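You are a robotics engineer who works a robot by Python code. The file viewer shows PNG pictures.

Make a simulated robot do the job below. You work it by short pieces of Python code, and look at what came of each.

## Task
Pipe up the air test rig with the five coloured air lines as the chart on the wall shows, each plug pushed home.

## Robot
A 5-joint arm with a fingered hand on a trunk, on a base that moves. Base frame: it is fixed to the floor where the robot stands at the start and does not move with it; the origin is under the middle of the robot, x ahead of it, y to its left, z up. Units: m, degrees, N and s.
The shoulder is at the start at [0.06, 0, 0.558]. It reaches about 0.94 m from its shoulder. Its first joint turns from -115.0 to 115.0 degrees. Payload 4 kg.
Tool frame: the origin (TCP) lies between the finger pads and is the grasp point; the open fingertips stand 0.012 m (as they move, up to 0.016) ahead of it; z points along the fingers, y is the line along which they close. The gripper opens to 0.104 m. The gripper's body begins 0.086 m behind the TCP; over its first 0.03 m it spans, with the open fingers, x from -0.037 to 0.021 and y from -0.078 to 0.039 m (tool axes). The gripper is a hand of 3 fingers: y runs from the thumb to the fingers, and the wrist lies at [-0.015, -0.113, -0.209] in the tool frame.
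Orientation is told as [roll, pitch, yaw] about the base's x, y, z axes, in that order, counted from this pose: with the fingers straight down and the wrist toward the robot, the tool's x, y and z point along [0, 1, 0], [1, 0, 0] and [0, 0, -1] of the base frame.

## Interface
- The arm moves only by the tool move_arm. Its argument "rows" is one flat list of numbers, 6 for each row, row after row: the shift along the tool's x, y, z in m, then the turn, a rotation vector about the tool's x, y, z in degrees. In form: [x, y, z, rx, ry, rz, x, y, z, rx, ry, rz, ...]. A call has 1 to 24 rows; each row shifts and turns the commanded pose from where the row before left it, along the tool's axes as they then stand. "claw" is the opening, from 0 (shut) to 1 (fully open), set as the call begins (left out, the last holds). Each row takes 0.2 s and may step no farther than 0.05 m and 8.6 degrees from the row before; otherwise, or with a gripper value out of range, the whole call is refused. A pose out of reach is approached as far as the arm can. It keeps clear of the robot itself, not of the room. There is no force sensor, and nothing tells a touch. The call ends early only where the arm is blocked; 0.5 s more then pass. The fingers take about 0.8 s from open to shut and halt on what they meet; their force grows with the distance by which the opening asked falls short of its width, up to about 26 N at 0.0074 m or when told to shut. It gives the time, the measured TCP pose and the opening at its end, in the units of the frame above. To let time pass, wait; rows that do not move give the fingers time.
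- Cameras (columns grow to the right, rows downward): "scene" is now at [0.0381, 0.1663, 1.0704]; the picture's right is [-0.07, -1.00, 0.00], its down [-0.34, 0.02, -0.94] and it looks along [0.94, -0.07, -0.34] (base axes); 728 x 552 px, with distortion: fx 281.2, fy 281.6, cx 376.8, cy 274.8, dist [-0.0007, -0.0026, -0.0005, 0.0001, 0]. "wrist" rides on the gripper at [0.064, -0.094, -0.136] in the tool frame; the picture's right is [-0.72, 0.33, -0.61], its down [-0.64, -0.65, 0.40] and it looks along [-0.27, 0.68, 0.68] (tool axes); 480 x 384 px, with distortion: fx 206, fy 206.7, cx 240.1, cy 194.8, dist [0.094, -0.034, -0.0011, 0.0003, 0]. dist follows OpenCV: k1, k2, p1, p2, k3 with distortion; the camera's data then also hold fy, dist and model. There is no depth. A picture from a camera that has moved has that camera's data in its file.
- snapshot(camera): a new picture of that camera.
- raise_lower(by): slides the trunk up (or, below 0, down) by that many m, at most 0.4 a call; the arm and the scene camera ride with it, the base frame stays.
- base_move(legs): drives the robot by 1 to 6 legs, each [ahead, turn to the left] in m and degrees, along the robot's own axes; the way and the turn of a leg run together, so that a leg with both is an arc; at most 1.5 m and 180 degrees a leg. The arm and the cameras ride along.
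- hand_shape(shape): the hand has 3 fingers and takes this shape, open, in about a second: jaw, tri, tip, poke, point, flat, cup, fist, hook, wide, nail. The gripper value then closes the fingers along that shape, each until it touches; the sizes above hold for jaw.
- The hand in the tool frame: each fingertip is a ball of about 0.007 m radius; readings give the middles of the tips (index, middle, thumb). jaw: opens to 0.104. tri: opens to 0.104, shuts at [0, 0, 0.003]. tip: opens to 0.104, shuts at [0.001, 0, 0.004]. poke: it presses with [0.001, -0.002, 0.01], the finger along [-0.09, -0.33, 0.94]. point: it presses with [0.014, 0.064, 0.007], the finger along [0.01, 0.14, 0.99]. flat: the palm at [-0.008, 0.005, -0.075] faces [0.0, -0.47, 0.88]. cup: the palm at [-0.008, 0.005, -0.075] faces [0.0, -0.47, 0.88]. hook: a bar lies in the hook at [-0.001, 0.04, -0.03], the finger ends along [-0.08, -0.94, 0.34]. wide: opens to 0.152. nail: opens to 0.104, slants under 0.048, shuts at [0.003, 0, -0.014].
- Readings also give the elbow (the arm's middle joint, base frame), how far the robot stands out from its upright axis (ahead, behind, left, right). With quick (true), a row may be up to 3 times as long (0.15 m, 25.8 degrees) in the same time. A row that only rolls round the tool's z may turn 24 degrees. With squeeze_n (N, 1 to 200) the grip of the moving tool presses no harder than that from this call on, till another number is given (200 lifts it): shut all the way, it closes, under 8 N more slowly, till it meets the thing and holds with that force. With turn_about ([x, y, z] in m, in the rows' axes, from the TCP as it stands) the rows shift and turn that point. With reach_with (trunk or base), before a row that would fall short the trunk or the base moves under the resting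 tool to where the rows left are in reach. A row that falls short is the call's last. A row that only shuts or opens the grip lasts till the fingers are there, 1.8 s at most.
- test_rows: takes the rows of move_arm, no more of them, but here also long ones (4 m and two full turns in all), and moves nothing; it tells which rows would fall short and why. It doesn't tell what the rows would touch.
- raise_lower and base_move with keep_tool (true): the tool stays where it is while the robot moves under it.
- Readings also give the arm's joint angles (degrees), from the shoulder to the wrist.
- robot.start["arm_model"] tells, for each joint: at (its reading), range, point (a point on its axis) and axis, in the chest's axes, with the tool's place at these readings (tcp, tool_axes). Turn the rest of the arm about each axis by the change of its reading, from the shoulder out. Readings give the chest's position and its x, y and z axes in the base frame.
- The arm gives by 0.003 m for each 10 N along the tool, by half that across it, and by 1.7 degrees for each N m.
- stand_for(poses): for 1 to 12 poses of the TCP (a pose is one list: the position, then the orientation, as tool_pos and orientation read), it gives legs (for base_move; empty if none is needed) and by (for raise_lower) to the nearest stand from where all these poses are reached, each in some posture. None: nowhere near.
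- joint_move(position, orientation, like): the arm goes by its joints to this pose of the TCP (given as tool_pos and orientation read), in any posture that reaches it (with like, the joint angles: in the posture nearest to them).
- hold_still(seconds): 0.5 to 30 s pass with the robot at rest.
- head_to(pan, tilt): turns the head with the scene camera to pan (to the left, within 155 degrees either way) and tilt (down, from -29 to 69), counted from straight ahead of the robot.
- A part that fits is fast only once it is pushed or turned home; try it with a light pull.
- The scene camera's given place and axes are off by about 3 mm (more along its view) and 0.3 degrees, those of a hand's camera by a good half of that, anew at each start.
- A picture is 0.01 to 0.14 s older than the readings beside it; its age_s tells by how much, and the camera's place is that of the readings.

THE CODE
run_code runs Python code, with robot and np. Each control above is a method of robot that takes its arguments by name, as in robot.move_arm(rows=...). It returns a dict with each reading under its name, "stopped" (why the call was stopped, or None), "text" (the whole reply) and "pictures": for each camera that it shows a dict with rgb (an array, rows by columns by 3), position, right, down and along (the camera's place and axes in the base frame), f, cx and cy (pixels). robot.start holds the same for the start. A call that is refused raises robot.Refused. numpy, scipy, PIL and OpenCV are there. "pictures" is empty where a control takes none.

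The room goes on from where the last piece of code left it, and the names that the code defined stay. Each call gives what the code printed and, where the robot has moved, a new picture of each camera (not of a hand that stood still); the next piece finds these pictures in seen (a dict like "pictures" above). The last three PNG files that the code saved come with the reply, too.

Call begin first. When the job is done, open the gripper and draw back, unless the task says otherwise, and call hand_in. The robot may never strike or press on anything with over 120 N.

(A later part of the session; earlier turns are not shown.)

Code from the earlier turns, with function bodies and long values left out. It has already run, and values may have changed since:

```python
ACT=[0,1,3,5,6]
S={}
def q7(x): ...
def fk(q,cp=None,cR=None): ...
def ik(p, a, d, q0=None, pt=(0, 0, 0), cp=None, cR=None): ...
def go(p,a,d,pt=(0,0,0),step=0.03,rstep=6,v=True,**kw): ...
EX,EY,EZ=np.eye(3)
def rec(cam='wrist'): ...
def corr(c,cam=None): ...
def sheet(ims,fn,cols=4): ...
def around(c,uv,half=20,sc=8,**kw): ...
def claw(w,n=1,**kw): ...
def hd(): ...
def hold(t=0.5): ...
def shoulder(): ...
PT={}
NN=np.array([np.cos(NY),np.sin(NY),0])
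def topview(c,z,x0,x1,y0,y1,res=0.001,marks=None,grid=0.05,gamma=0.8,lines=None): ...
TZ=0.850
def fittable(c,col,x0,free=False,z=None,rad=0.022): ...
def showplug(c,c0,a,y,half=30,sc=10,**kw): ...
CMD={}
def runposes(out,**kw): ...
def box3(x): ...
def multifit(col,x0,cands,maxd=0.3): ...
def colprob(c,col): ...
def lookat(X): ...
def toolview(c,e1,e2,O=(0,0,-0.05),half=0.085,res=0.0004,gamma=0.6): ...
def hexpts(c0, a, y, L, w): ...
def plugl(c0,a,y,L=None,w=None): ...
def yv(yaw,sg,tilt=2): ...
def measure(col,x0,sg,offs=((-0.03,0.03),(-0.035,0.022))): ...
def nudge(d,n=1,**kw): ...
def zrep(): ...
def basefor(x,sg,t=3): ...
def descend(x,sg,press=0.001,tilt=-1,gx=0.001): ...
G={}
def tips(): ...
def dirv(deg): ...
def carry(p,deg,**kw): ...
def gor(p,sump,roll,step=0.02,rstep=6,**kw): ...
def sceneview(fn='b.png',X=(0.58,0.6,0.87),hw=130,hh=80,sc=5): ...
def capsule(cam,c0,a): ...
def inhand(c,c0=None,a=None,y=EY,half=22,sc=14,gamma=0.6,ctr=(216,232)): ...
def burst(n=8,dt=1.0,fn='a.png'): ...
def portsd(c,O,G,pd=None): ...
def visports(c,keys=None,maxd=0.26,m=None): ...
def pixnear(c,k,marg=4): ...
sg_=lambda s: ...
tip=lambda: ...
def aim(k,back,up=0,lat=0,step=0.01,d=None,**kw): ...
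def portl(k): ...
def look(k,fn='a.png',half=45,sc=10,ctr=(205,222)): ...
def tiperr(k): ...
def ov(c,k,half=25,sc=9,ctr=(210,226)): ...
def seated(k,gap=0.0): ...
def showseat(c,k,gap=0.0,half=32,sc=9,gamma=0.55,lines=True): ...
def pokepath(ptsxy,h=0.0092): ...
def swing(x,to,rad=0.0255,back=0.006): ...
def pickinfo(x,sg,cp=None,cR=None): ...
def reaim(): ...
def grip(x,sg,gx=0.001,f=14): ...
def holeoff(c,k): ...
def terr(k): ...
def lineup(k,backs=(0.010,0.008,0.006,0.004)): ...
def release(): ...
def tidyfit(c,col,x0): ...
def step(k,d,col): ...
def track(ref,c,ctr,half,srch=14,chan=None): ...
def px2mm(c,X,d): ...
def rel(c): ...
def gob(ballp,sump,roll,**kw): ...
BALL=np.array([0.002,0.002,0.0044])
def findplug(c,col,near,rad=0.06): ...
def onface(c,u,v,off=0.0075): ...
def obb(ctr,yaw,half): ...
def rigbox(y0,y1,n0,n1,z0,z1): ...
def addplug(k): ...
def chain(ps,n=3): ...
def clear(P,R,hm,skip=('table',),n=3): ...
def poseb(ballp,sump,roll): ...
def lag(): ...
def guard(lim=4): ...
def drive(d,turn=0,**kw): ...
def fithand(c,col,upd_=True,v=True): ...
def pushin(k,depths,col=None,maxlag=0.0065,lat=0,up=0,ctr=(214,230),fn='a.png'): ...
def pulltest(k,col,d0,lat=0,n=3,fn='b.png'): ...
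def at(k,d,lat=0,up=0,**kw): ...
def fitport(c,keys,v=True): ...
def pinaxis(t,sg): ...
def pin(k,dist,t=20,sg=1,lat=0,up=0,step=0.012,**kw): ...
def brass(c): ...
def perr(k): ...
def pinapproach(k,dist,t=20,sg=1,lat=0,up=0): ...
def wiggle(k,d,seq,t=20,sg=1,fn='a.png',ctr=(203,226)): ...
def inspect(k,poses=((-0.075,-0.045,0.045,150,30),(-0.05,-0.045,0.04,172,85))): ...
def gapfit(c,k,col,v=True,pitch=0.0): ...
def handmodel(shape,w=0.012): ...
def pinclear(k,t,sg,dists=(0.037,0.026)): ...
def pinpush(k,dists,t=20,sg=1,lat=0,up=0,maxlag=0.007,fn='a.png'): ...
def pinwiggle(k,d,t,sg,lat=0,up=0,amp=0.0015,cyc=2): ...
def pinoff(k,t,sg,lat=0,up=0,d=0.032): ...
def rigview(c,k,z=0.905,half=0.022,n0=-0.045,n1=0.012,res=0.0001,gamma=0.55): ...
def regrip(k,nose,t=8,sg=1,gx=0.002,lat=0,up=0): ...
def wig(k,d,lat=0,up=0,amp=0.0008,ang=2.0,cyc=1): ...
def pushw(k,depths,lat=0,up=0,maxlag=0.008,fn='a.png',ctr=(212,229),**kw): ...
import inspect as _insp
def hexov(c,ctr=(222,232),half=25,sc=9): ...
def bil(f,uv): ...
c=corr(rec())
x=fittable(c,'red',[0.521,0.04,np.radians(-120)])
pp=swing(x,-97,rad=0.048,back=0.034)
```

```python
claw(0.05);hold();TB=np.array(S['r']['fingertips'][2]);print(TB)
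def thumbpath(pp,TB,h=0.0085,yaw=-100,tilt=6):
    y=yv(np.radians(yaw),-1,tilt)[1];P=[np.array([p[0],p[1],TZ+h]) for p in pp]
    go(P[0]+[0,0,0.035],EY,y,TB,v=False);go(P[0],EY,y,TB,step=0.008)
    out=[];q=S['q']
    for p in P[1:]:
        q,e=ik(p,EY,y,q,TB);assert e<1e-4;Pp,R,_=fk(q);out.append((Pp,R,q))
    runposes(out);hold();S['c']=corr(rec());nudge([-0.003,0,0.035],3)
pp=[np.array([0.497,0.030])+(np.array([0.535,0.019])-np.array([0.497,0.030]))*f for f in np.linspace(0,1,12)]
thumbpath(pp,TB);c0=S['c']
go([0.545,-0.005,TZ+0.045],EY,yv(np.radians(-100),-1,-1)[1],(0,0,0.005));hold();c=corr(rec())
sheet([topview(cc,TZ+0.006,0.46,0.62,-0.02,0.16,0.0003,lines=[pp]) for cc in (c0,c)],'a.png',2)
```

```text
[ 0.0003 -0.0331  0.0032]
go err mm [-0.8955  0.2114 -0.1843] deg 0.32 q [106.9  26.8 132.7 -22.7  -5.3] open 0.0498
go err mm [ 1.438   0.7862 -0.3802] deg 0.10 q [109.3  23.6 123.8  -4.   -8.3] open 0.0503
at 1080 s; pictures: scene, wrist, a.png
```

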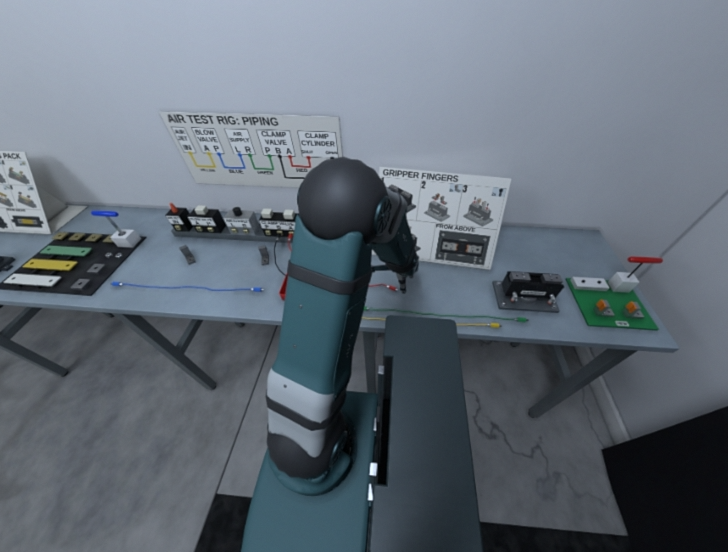

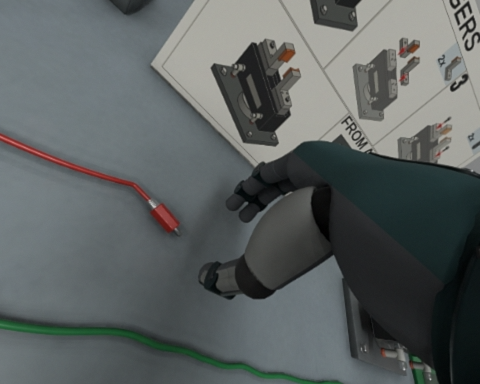

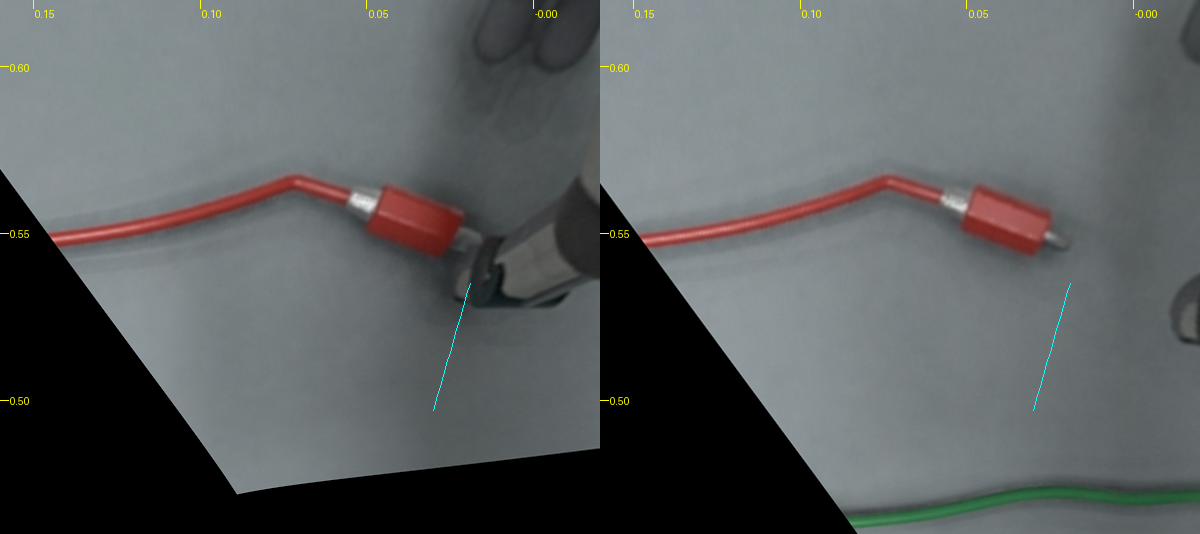

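```python
claw(0.04);hold();TB=np.array(S['r']['fingertips'][2])
pp=[np.array([0.533,0.022])+(np.array([0.562,0.022])-np.array([0.533,0.022]))*f for f in np.linspace(0,1,10)]
thumbpath(pp,TB);claw(0.028)
go([0.575,-0.005,TZ+0.045],EY,yv(np.radians(-100),-1,-1)[1],(0,0,0.005));hold();c=corr(rec())
x=fittable(c,'red',[0.576,0.04,np.radians(-100)]);print(x,np.degrees(x[2]),basefor(x,-1,5))
topview(c,TZ+0.006,0.50,0.66,-0.02,0.16,0.0003,lines=[pp],marks=[x[:2]]).save('a.png')
```

```text
go err mm [ 0.565  -0.1112  1.7765] deg 0.28 q [106.8  29.8 126.4 -19.3  -5. ] open 0.041
go err mm [ 1.2379 -0.5606 -1.1843] deg 0.22 q [108.6  27.3 117.7  -1.6  -7.3] open 0.0297
[ 0.5767  0.0416 -1.9127] -109.59104082811628 (np.float64(0.1886267125608759), (array([112.    ,  37.8144,   0.    , 106.3869,   0.    ,  -0.9113,  -8.4397]), 0.09794511628288993, np.float64(5.000001241077303)))
at 1090 s; pictures: scene, wrist, a.png
```

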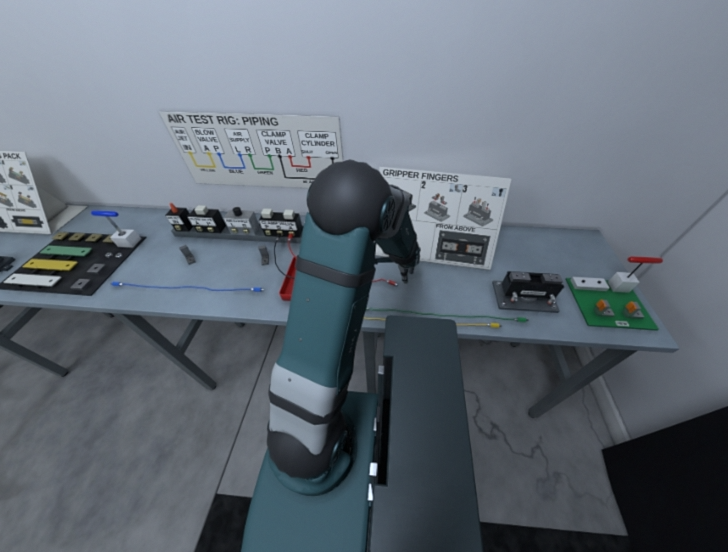

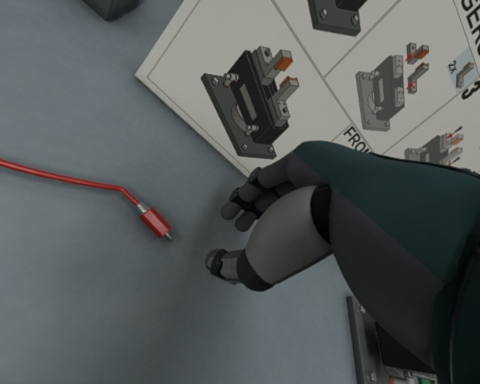

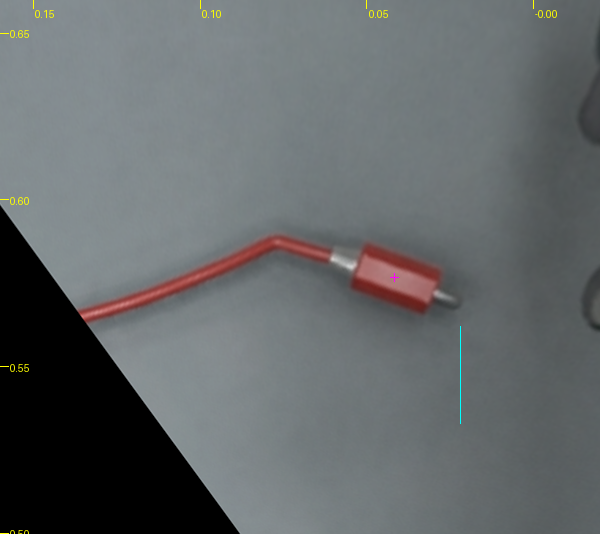

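```python
xg=x.copy();xg[2]=np.radians(-104);d,info=basefor(xg,-1,2.0);print(d,info)
for dd in (0.06,0.07,0.08,0.09):
    h=S['cR'][:,0].copy();h[2]=0;print(dd,pickinfo(xg,-1,S['cp']+h*dd))
```

```text
0.05593462887276038 (array([109.3694,  32.6927,   0.    , 116.7913,   0.    ,  -5.937 ,  -3.5481]), 3.4557990596097197e-16, np.float64(2.0000038211082787))
0.06 (array([109.7429,  32.8215,   0.    , 116.5203,   0.    ,  -5.8096,  -4.0162]), 1.8049417811583072e-14, np.float64(2.2786324025441846))
0.07 (array([110.6542,  33.1508,   0.    , 115.8353,   0.    ,  -5.4974,  -5.1585]), 3.96507244199529e-16, np.float64(2.959510941072))
0.08 (array([111.5545,  33.4976,   0.    , 115.1238,   0.    ,  -5.1864,  -6.2878]), 2.671138290655551e-12, np.float64(3.6341542401607345))
0.09 (array([112.    ,  33.8686,   0.    , 114.3711,   0.    ,  -4.8587,  -7.2397]), 0.004501738293430312, np.float64(4.207511044471142))
at 1090 s; pictures: none, as the robot has not moved
```

```python
go([0.575,0.05,TZ+0.05],EY,yv(np.radians(-100),-1,-1)[1],(0,0,0.005));drive(0.062);print(shoulder())
go([0.577,0.03,TZ+0.034],EY,yv(np.radians(-104),-1,-1)[1],(0,0,0.005));hold();c=corr(rec())
x=fittable(c,'red',x);print(x,np.degrees(x[2]))
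showplug(c,[x[0],x[1],TZ+0.006],yv(x[2],-1)[0],np.cross(EZ,yv(x[2],-1)[0]),35,8,gamma=0.7).save('a.png')
xg=x.copy();xg[2]=np.radians(-104);print(pickinfo(xg,-1))
```

```text
go err mm [-0.3006  0.7826 -2.399 ] deg 0.22 q [103.1  25.4 120.2  -1.8  -0.4] open 0.0297
[0.0589 0.1932 1.0978]
go err mm [1.3416 2.0249 2.4101] deg 0.00 q [111.1  29.6 115.3  -1.4  -5.7] open 0.0297
[ 0.5761  0.0418 -1.946 ] -111.49624705424384
(array([110.0213,  33.1111,   0.    , 116.2102,   0.    ,  -5.8105,  -4.4297]), 5.609841491520659e-13, np.float64(2.521153642132919))
at 1095 s; pictures: scene, wrist, a.png
```

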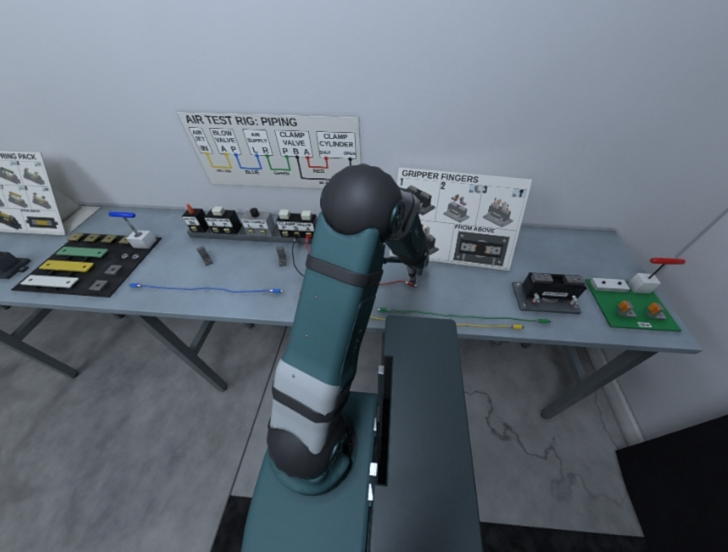

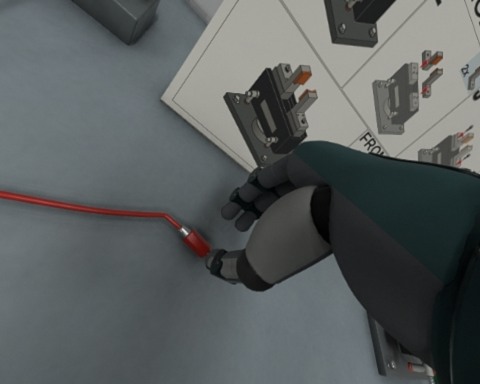

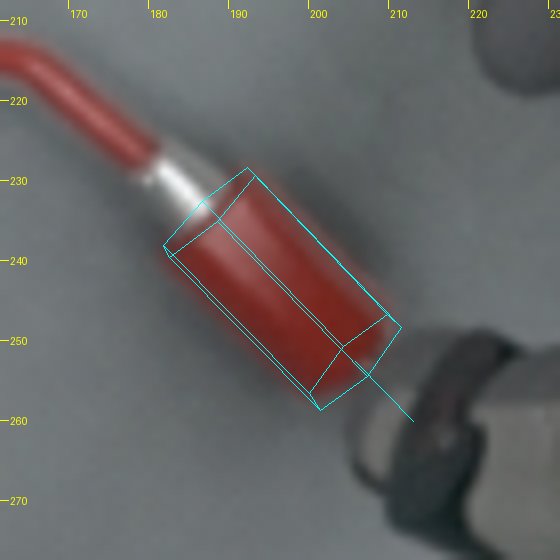

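```python
xg=np.array([0.5764,0.0417,np.radians(-105)]);grip(xg,-1,gx=0.002);c=corr(rec());print(G);print(fithand(c,'red',False))
```

```text
err [-0.7  0.6 -0.3]
at [1.3 0.1 1.1] tips z [7.3, 7.9, 10.6]
plug in tool [-0.0024 -0.0012  0.0061] [-0.9994  0.0035  0.0331]
open 0.0081 [[8.7, 8.4, 4.2], [-9.2, 9.2, 2.8], [-0.1, -12.5, 2.4]]
{'a': array([-0.9994,  0.0035,  0.0331]), 'c': array([-0.0024, -0.0012,  0.0061]), 'b': array([ 0.0003, -0.0005,  0.0009]), 'x0': np.float64(-0.0006059348510478258), 'pb': array([-0.0001, -0.0009, -0.0005])}
in hand: along 0.4 lat 0.5 turn -0.5 [-0.0028 -0.0016  0.0064] [-0.9995  0.0102  0.0288]
[ 0.0004  0.0005 -0.008 ]
at 1103 s; pictures: scene, wrist, b.png
```

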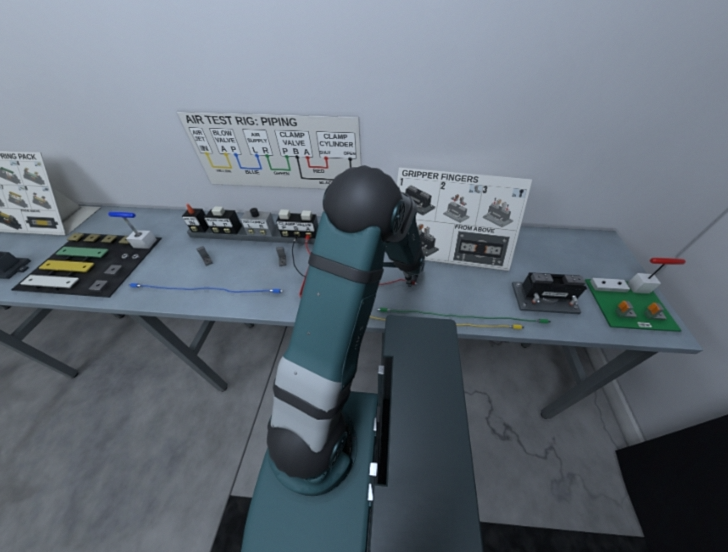

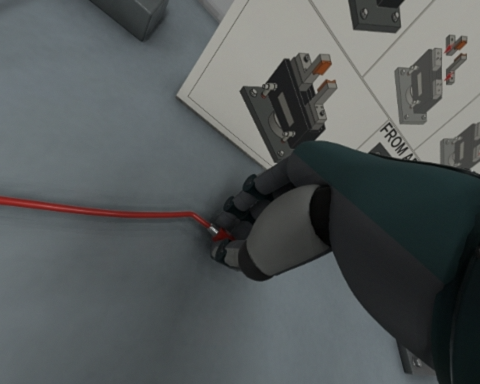

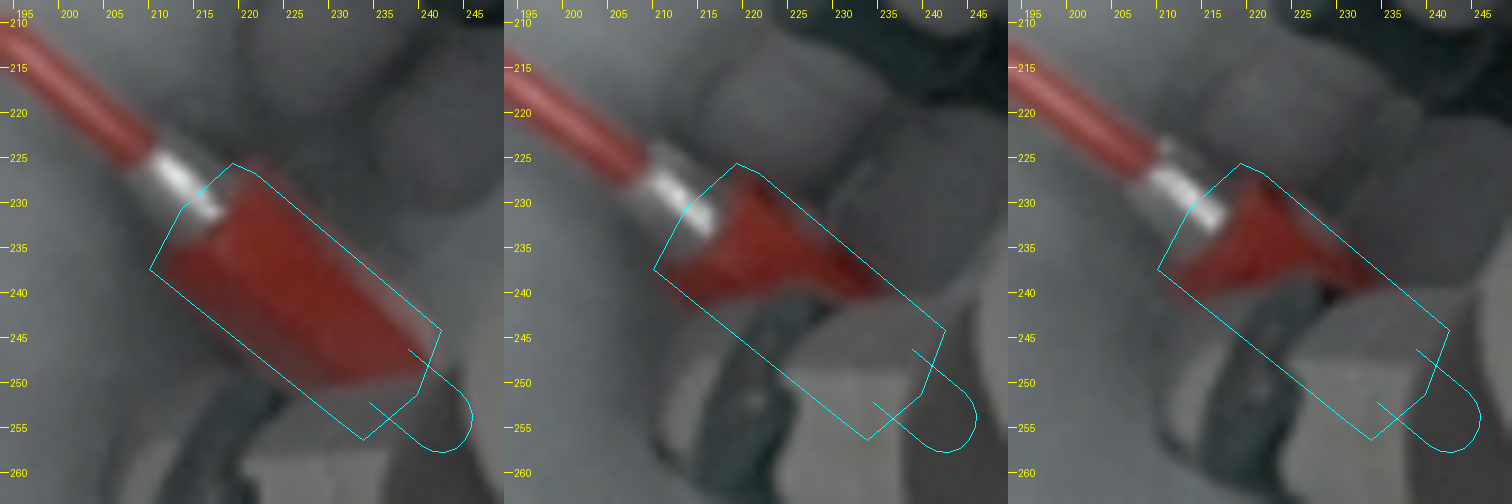

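```python
fithand(c,'red')
gor([0.58,0.07,0.93],146,-10);gor([0.60,0.17,0.97],160,-45);gor([0.62,0.21,0.975],172,-80);hold();tips()
drive(0.135);print(shoulder());tips()
k='SHUT'
q,e=ik(PT[k]+NN*0.006,G['a'],NN,q7([90,45,70,50,-90]),tip());print(q[ACT],clear(*fk(q)[:2],handmodel('tri',0.01),skip=(),n=5))
aim(k,0.03,0.05);aim(k,0.014,0.012);hold();c=corr(rec());fithand(c,'red',False)
sheet([inhand(c,G['c'],G['a'],half=28,sc=9,ctr=(222,236)),hexov(c,half=28)],'a.png',2)
```

```text
in hand: along 0.4 lat 0.5 turn -0.5 [-0.0028 -0.0016  0.0064] [-0.9995  0.0102  0.0288]
open 0.0084 [[7.5, 10.1, 4.2], [-8.5, 8.6, 4.3], [-0.1, -13.7, 2.5]]
[0.0542 0.329  1.0974]
open 0.0074 [[8.8, 9.1, 3.5], [-8.5, 8.6, 4.3], [-0.1, -13.7, 2.5]]
[ 87.5602  59.3071  51.2608  67.4065 -88.1695] [('blocks', 1.1), ('portSHUT', 3.8), ('buttons', 5.5), ('plugcA', 7.9), ('portcA', 8.0)]
go err mm [-0.0936 -0.4933 -0.0098] deg 0.28 q [ 87.6  47.8  64.4  65.7 -88. ] open 0.0074
go err mm [1.5306 0.0088 1.3902] deg 0.18 q [ 87.7  54.1  59.   64.8 -88.1] open 0.0086
in hand: along 0.1 lat -0.3 turn -1.2 [-0.0029 -0.0013  0.0062] [-0.9995  0.0277  0.0176]
at 1115 s; pictures: scene, wrist, a.png
```

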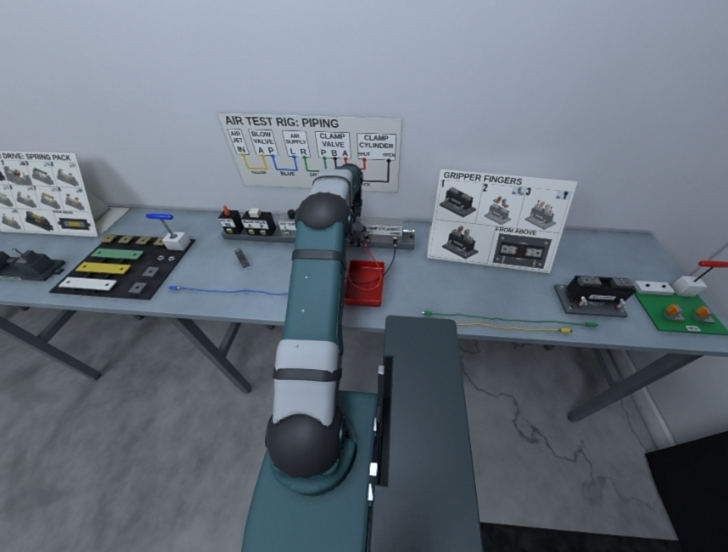

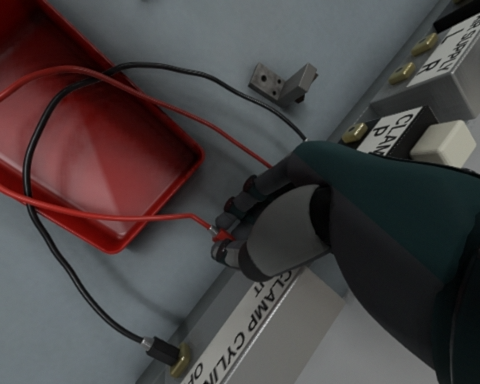

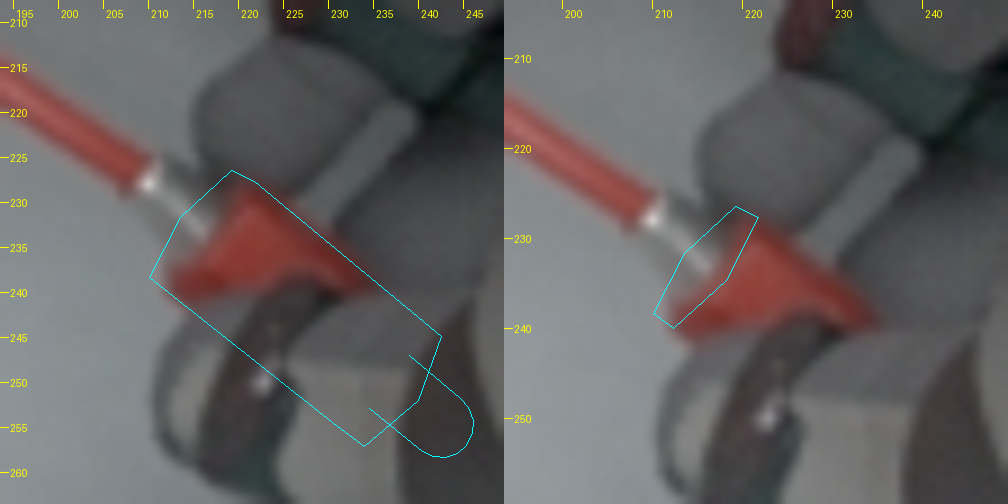

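```python
lineup(k,backs=(0.011,0.009,0.007,0.005))
pushin(k,[-0.002,0.0,0.002,0.004,0.006],col='red',maxlag=0.0025,ctr=(222,232))
```

```text
bias [[0.2, -0.9, 1.1], [1.5, -1.2, 0.1], [1.3, -1.4, -0.0], [-0.1, -1.2, -1.0]] [ 0.7 -1.2  0. ]
want -2.0 got [-1.9 -0.5  0. ] lag -0.1 slip 0.1 lat -0.3 turn -1.0 => nose -1.9 open 0.0087
want 0.0 got [0.1 0.3 0.5] lag -0.1 slip 0.4 lat -0.2 turn -1.7 => nose 0.5 open 0.0087
want 2.0 got [ 2.  -0.1  1.6] lag 0.0 slip -0.1 lat -0.1 turn -1.4 => nose 1.9 open 0.0087
want 4.0 got [2.5 0.5 1.4] lag 1.5 slip -0.7 lat 0.2 turn -1.1 => nose 1.8 open 0.0077
want 6.0 got [4.  0.6 1.5] lag 2.0 slip -1.2 lat 0.2 turn -1.2 => nose 2.8 open 0.0076
at 1126 s; pictures: scene, wrist, a.png
```

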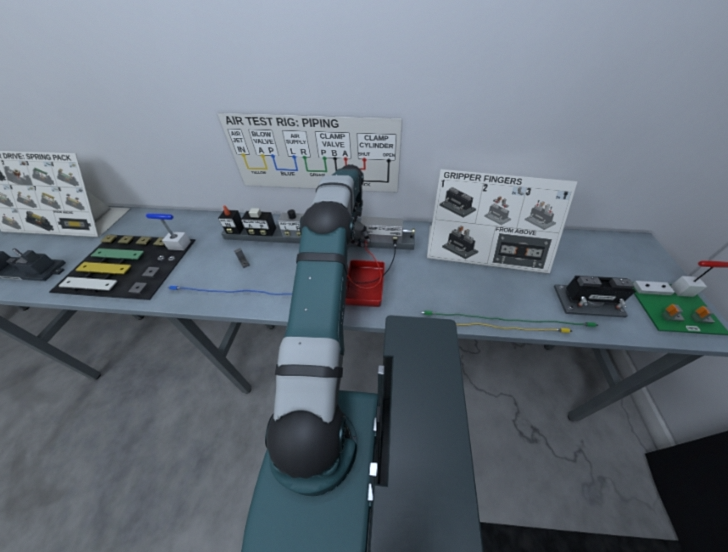

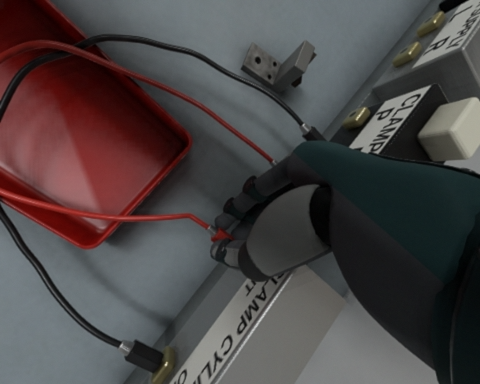

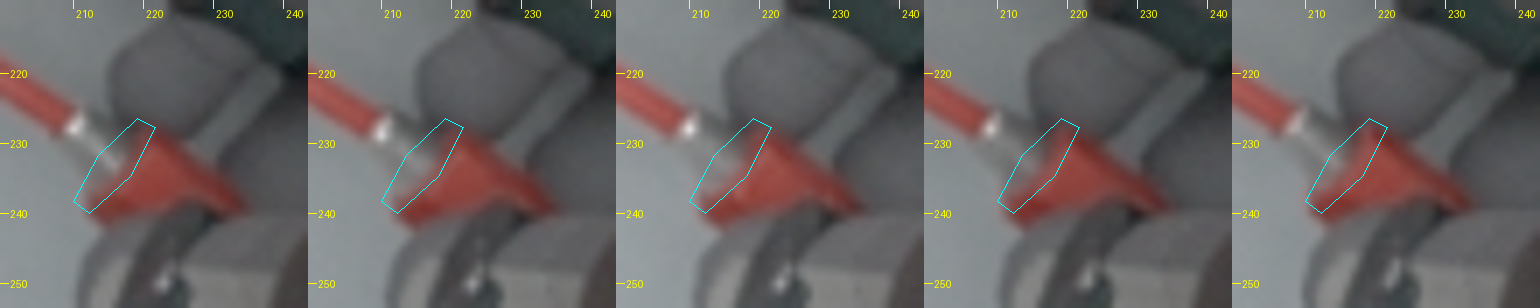

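```python
def pw(k,d,col,lat=0,up=0,amp=0.0008,ang=1.5):
    at(k,d,lat,up);wig(k,d,lat,up,amp=amp,ang=ang);m,cm=terr(k);x=fithand(S['c'],col,False,False)
    print('want %.1f'%(1000*d),'got',(1000*m).round(1),'lag %.1f'%(1000*(d-m[0])),'slip %.1f lat %.1f turn %.1f => nose %.1f'%(1000*x[0],1000*x[1],np.degrees(x[2]),1000*(m[0]+x[0])),end=' ');tips();return S['c'],m,x
cs=[pw(k,0.006,'red',lat=-0.0003,up=-0.001)[0]]
cs.append(pw(k,0.0075,'red',lat=-0.0003,up=-0.001)[0])
sheet([hexov(c) for c in cs],'a.png',3)
```

```text
want 6.0 got [5.6 0.7 0.2] lag 0.4 slip -1.1 lat 0.2 turn -1.6 => nose 4.4 open 0.0084 [[7.7, 9.3, 2.9], [-9.3, 9.2, 3.1], [-0.2, -13.1, 1.0]]
want 7.5 got [ 6.7  1.  -0.3] lag 0.8 slip -2.0 lat 0.6 turn -1.7 => nose 4.6 open 0.008 [[10.4, 8.9, 3.6], [-9.3, 9.2, 3.1], [1.0, -12.0, 2.0]]
at 1133 s; pictures: scene, wrist, a.png
```

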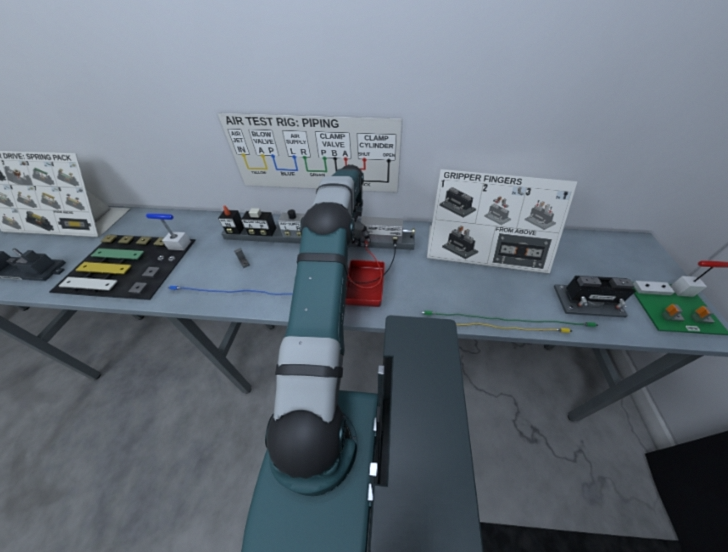

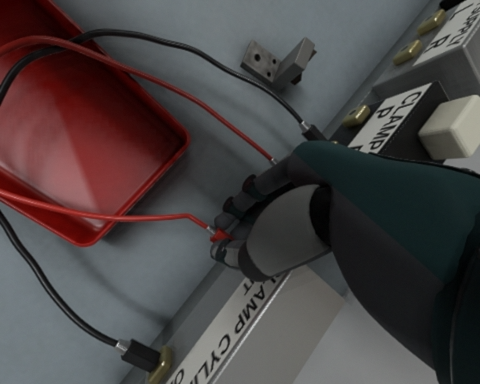

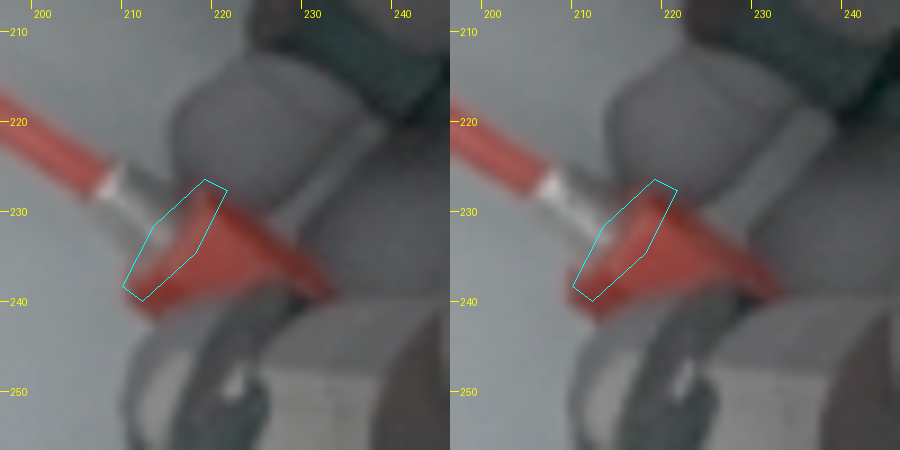

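```python
c,m,x=pw(k,0.009,'red',lat=0.0,up=-0.001);cs=[c]
at(k,0.0075,0,-0.001);claw(0.024);hold();c=corr(rec());cs.append(c)
sheet([hexov(c) for c in cs]+[rigview(c,k)],'a.png',3)
```

```text
want 9.0 got [7.2 0.5 0.5] lag 1.8 slip -2.9 lat 1.2 turn -1.4 => nose 4.3 open 0.0081 [[8.0, 9.3, 3.9], [-8.4, 8.8, 4.3], [1.1, -14.5, 3.1]]
at 1138 s; pictures: scene, wrist, a.png
```

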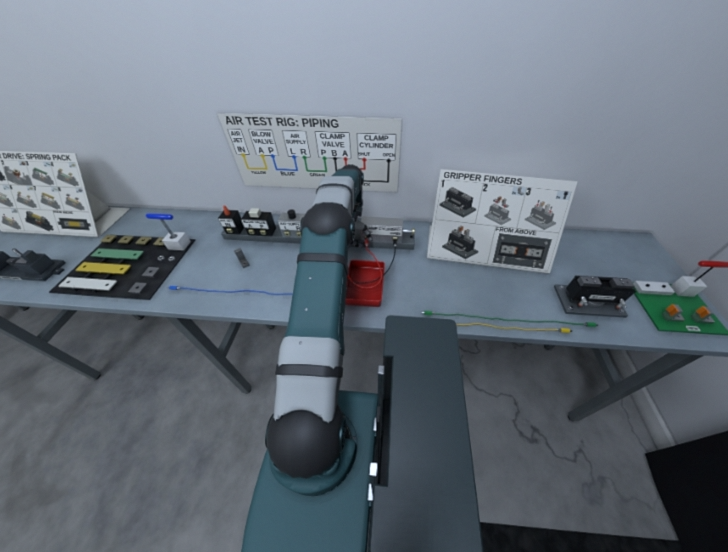

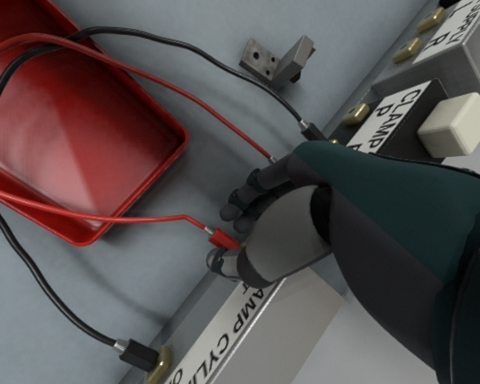

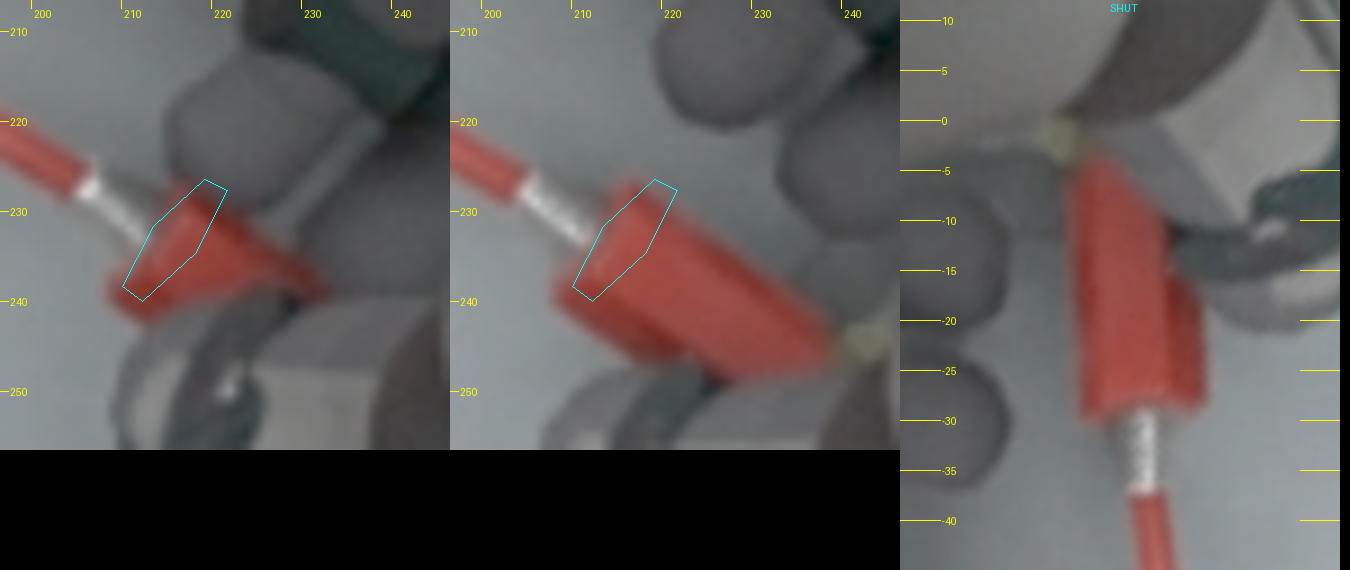

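```python
nudge(CMD['R']@np.array([0,0,-0.018])-NN*0.003,3)
regrip(k,0.005,t=10,sg=-1,gx=0.0028,lat=-0.0008);cs=[S['c']]
claw(0,squeeze_n=6);hold();tips();cs.append(corr(rec()))
sheet([hexov(c) for c in cs],'a.png',3)
```

```text
[('plugcA', 5.3), ('portSHUT', 7.0), ('portcA', 11.2)]
bias [[1.0, -0.7, 0.2], [-0.2, -0.9, -1.5], [1.8, 0.0, 0.0], [-0.4, -0.9, -0.7]]
open 0.0089 [[9.0, 10.5, 4.2], [-9.0, 9.8, 4.5], [-0.9, -13.6, 2.8]]
at 1146 s; pictures: scene, wrist, a.png
```

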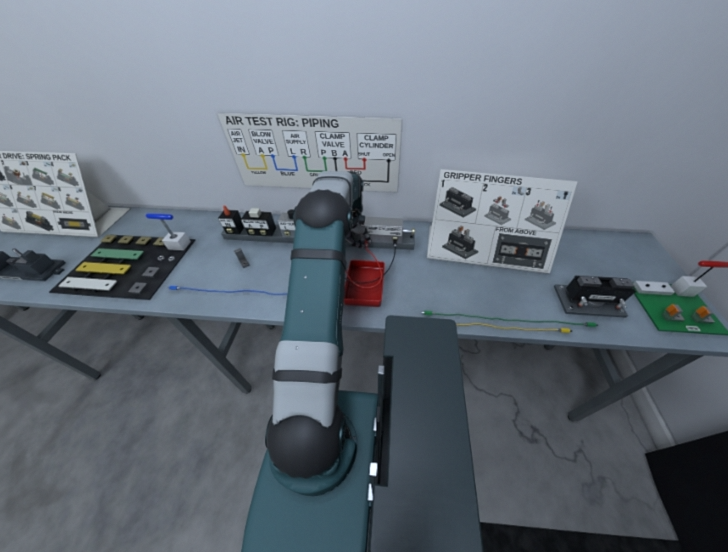

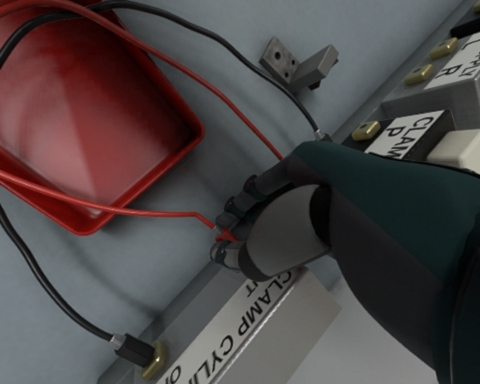

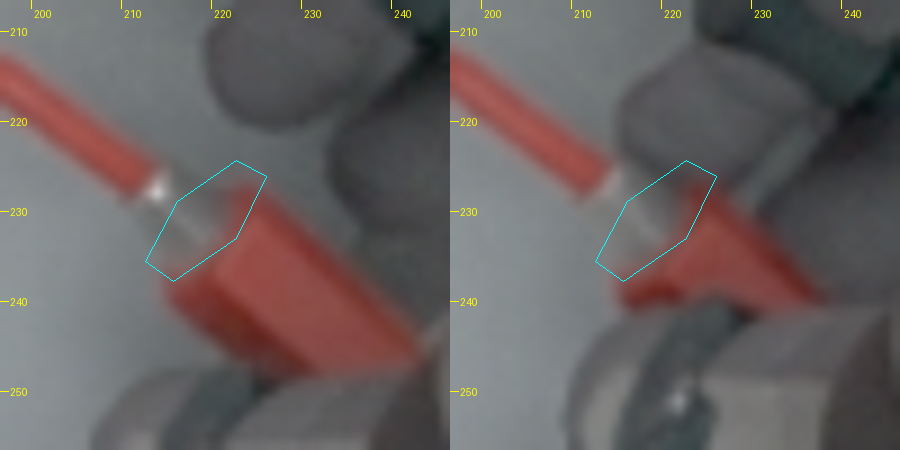

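```python
claw(0.022);at(k,0.0068,-0.0008,0);hold();cs=[corr(rec())]
claw(0,squeeze_n=6);hold();tips();cs.append(corr(rec()))
claw(0,squeeze_n=22);hold();tips();cs.append(corr(rec()));print(fithand(cs[-1],'red',False),terr(k))
sheet([hexov(c) for c in cs],'a.png',3)
```

```text
open 0.0069 [[9.2, 9.4, 3.7], [-9.0, 10.7, 4.0], [0.7, -13.9, 2.3]]
open 0.0054 [[9.1, 8.9, 5.1], [-7.3, 10.4, 4.0], [0.5, -14.0, 2.8]]
in hand: along -2.6 lat 0.3 turn -1.7 [-0.0002 -0.0013  0.0033] [-0.9874  0.0239  0.1567]
[-0.0026  0.0003 -0.0294] (array([ 0.0069, -0.0001,  0.0003]), array([ 0.0063, -0.0002,  0.0005]))
at 1152 s; pictures: scene, wrist, a.png
```

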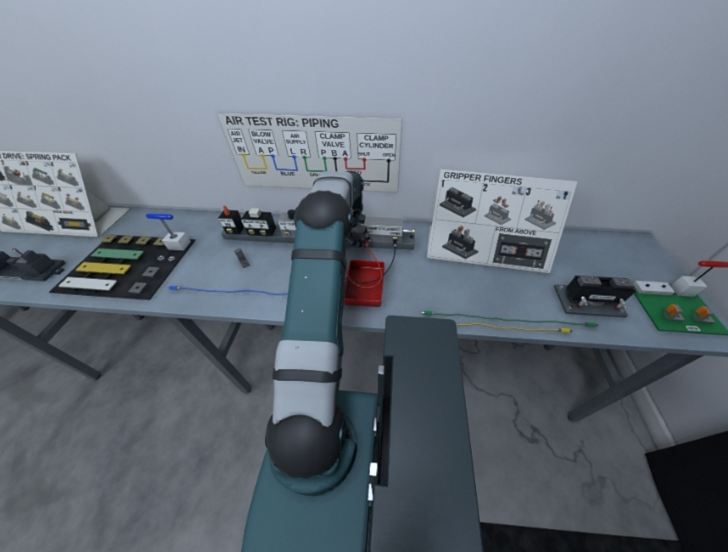

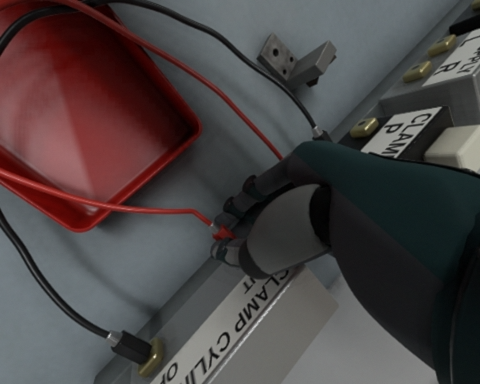

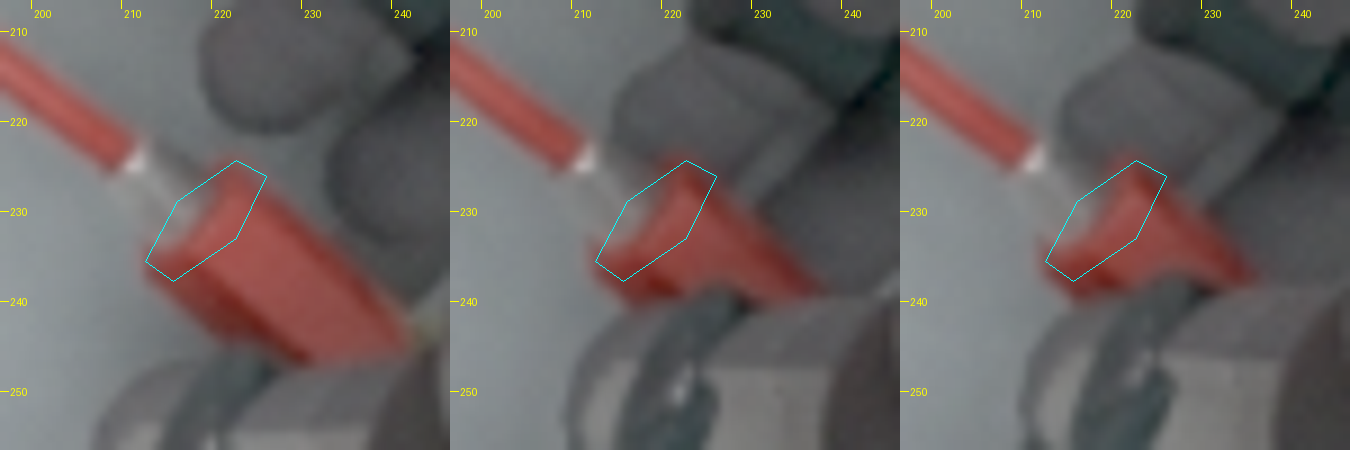

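```python
claw(0,squeeze_n=24)
q,e=ik(PT[k]+NN*0.014,G['a'],NN,q7([90,45,70,50,-90]),tip());print(clear(*fk(q)[:2],handmodel('tri',0.008),n=5))
cs=[]
for d in (0.009,0.011,0.013,0.015,0.0165,0.018):
    c,m,x=pw(k,d,'red',lat=-0.0005,ang=2);cs.append(c)
    if d-m[0]>0.0052 or S['r']['opening']<0.003: break
sheet([hexov(c,half=20,sc=7) for c in cs],'a.png',6)
```

```text
[('portSHUT', -4.4), ('blocks', 2.3), ('portcA', 8.0), ('plugcA', 8.2), ('buttons', 12.0)]
want 9.0 got [ 7.9 -1.   0.6] lag 1.1 slip -3.0 lat -0.0 turn -1.3 => nose 4.9 open 0.005 [[8.0, 9.7, 4.8], [-9.8, 9.6, 4.0], [0.2, -12.4, 2.5]]
want 11.0 got [ 8.2 -0.4  0.2] lag 2.8 slip -3.3 lat 0.2 turn -1.1 => nose 4.9 open 0.0049 [[8.0, 9.7, 4.8], [-9.8, 9.6, 4.0], [0.2, -12.4, 2.5]]
want 13.0 got [10.4 -1.   0.9] lag 2.6 slip -2.9 lat 0.1 turn -0.9 => nose 7.5 open 0.0051 [[8.0, 9.7, 4.8], [-9.8, 9.6, 4.0], [0.2, -12.4, 2.5]]
want 15.0 got [12.   0.   0.2] lag 3.0 slip -3.0 lat 0.1 turn -1.0 => nose 9.0 open 0.0051 [[8.0, 9.7, 4.8], [-7.8, 9.6, 4.0], [0.8, -12.2, 3.7]]
want 16.5 got [12.3  0.1  0.1] lag 4.2 slip -3.2 lat 0.1 turn -0.8 => nose 9.1 open 0.0051 [[8.0, 9.7, 4.8], [-7.8, 9.6, 4.0], [0.8, -12.2, 3.7]]
want 18.0 got [12.  -0.3 -0.3] lag 6.0 slip -3.2 lat 0.2 turn 0.6 => nose 8.8 open 0.0055 [[8.0, 9.7, 4.8], [-10.6, 10.5, 3.6], [0.8, -12.2, 3.7]]
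at 1173 s; pictures: scene, wrist, a.png
```

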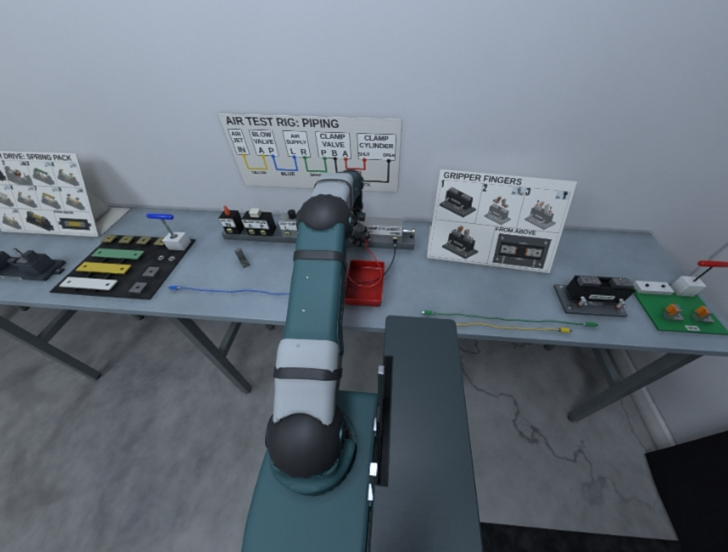

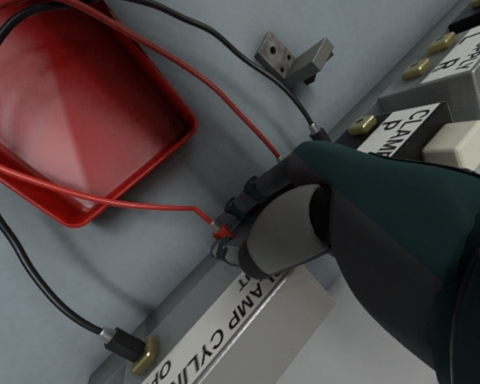

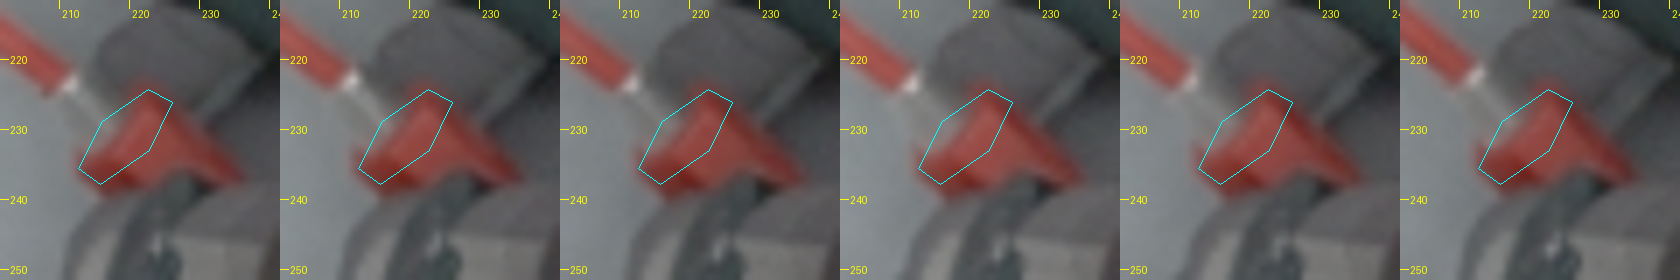

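```python
at(k,0.0135,-0.0005,0);hold();release();addplug('SHUT')
gor(PT[k]+[-0.05,0.02,0.06],172,-90)
gor([0.63,0.35,1.02],172,-90);gor([0.63,0.32,1.02],172,85,rstep=8)
V=inspect(k,((-0.045,-0.035,0.05,172,85),))
sheet([rigview(V[0],'cA'),rigview(V[0],'SHUT'),rigview(V[0],'OPEN')],'a.png',3)
```

```text
at 1188 s; pictures: scene, wrist, a.png
```

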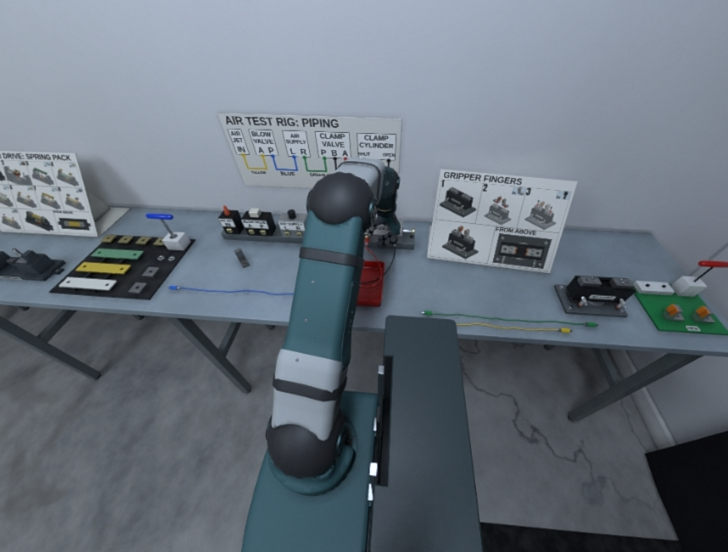

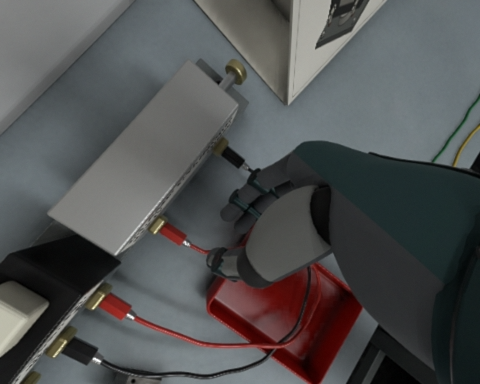

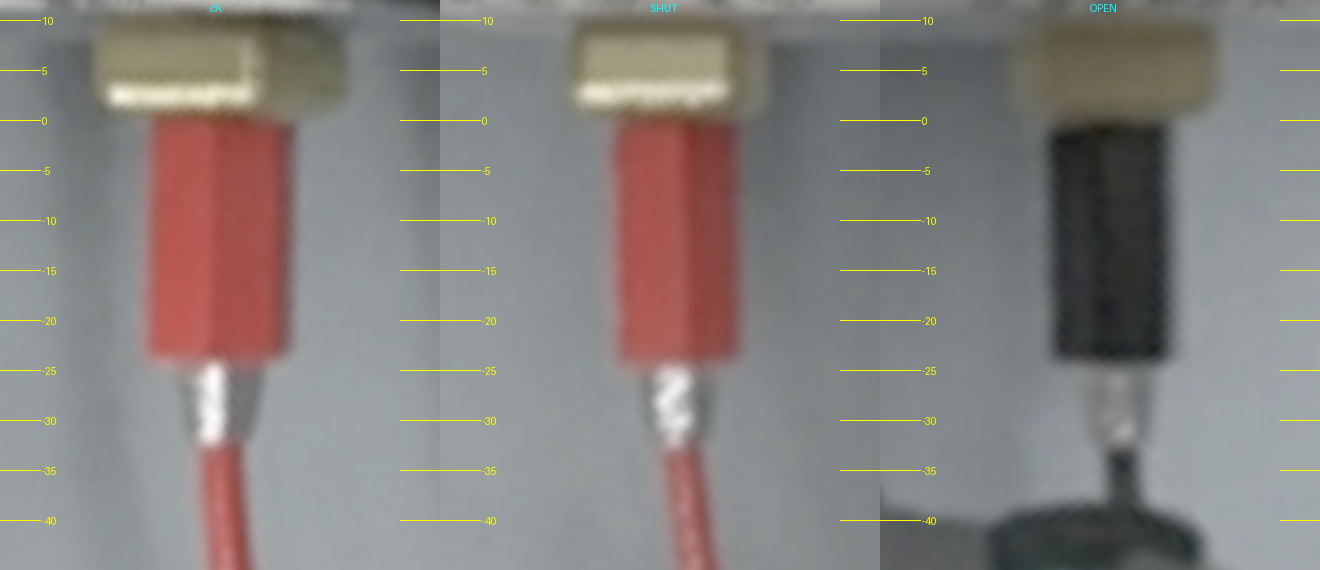

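```python
claw(0.024);regrip(k,0.010,t=10,sg=1,gx=0.0028,lat=-0.0005);cs=[S['c']]
claw(0,squeeze_n=6);hold();tips();cs.append(corr(rec()))
claw(0,squeeze_n=24);hold();tips();cs.append(corr(rec()));print(fithand(cs[-1],'red',False))
for d in (0.012,0.014,0.0155):
    c,m,x=pw(k,d,'red',lat=-0.0005,ang=2);cs.append(c)
    if d-m[0]>0.0052 or S['r']['opening']<0.003: break
sheet([around(c,(212,229),20,8,gamma=0.55) for c in cs],'a.png',6)
```

```text
[('portSHUT', 3.4), ('blocks', 6.3), ('rail', 13.6)]
bias [[-1.6, 0.1, 0.8], [1.5, 0.2, -0.3], [1.2, -0.3, 0.4], [0.4, -0.9, 0.0]]
open 0.0098 [[8.9, 9.2, 3.6], [-7.6, 10.8, 2.8], [1.3, -14.4, 3.5]]
open 0.0067 [[9.3, 8.9, 4.3], [-8.1, 9.4, 2.6], [-0.2, -13.0, 2.5]]
in hand: along 5.7 lat -1.0 turn -3.2 [ 0.0083 -0.0018  0.0051] [ 0.9781 -0.0482  0.2026]
[ 0.0057 -0.001  -0.0567]
want 12.0 got [10.1 -1.6 -0. ] lag 1.9 slip 5.0 lat -0.9 turn -2.8 => nose 15.2 open 0.0063 [[9.3, 8.9, 4.3], [-9.3, 9.6, 3.2], [-0.2, -13.0, 2.5]]
want 14.0 got [10.6 -1.9 -0.2] lag 3.4 slip 3.9 lat -1.1 turn -2.3 => nose 14.5 open 0.0064 [[9.3, 8.9, 4.3], [-9.3, 9.6, 3.2], [-0.2, -13.0, 2.5]]
want 15.5 got [10.3 -2.2 -0.3] lag 5.2 slip 3.2 lat -1.3 turn -2.4 => nose 13.5 open 0.0063 [[9.3, 8.9, 4.3], [-8.8, 9.9, 2.8], [-0.2, -13.0, 2.5]]
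at 1207 s; pictures: scene, wrist, a.png
```

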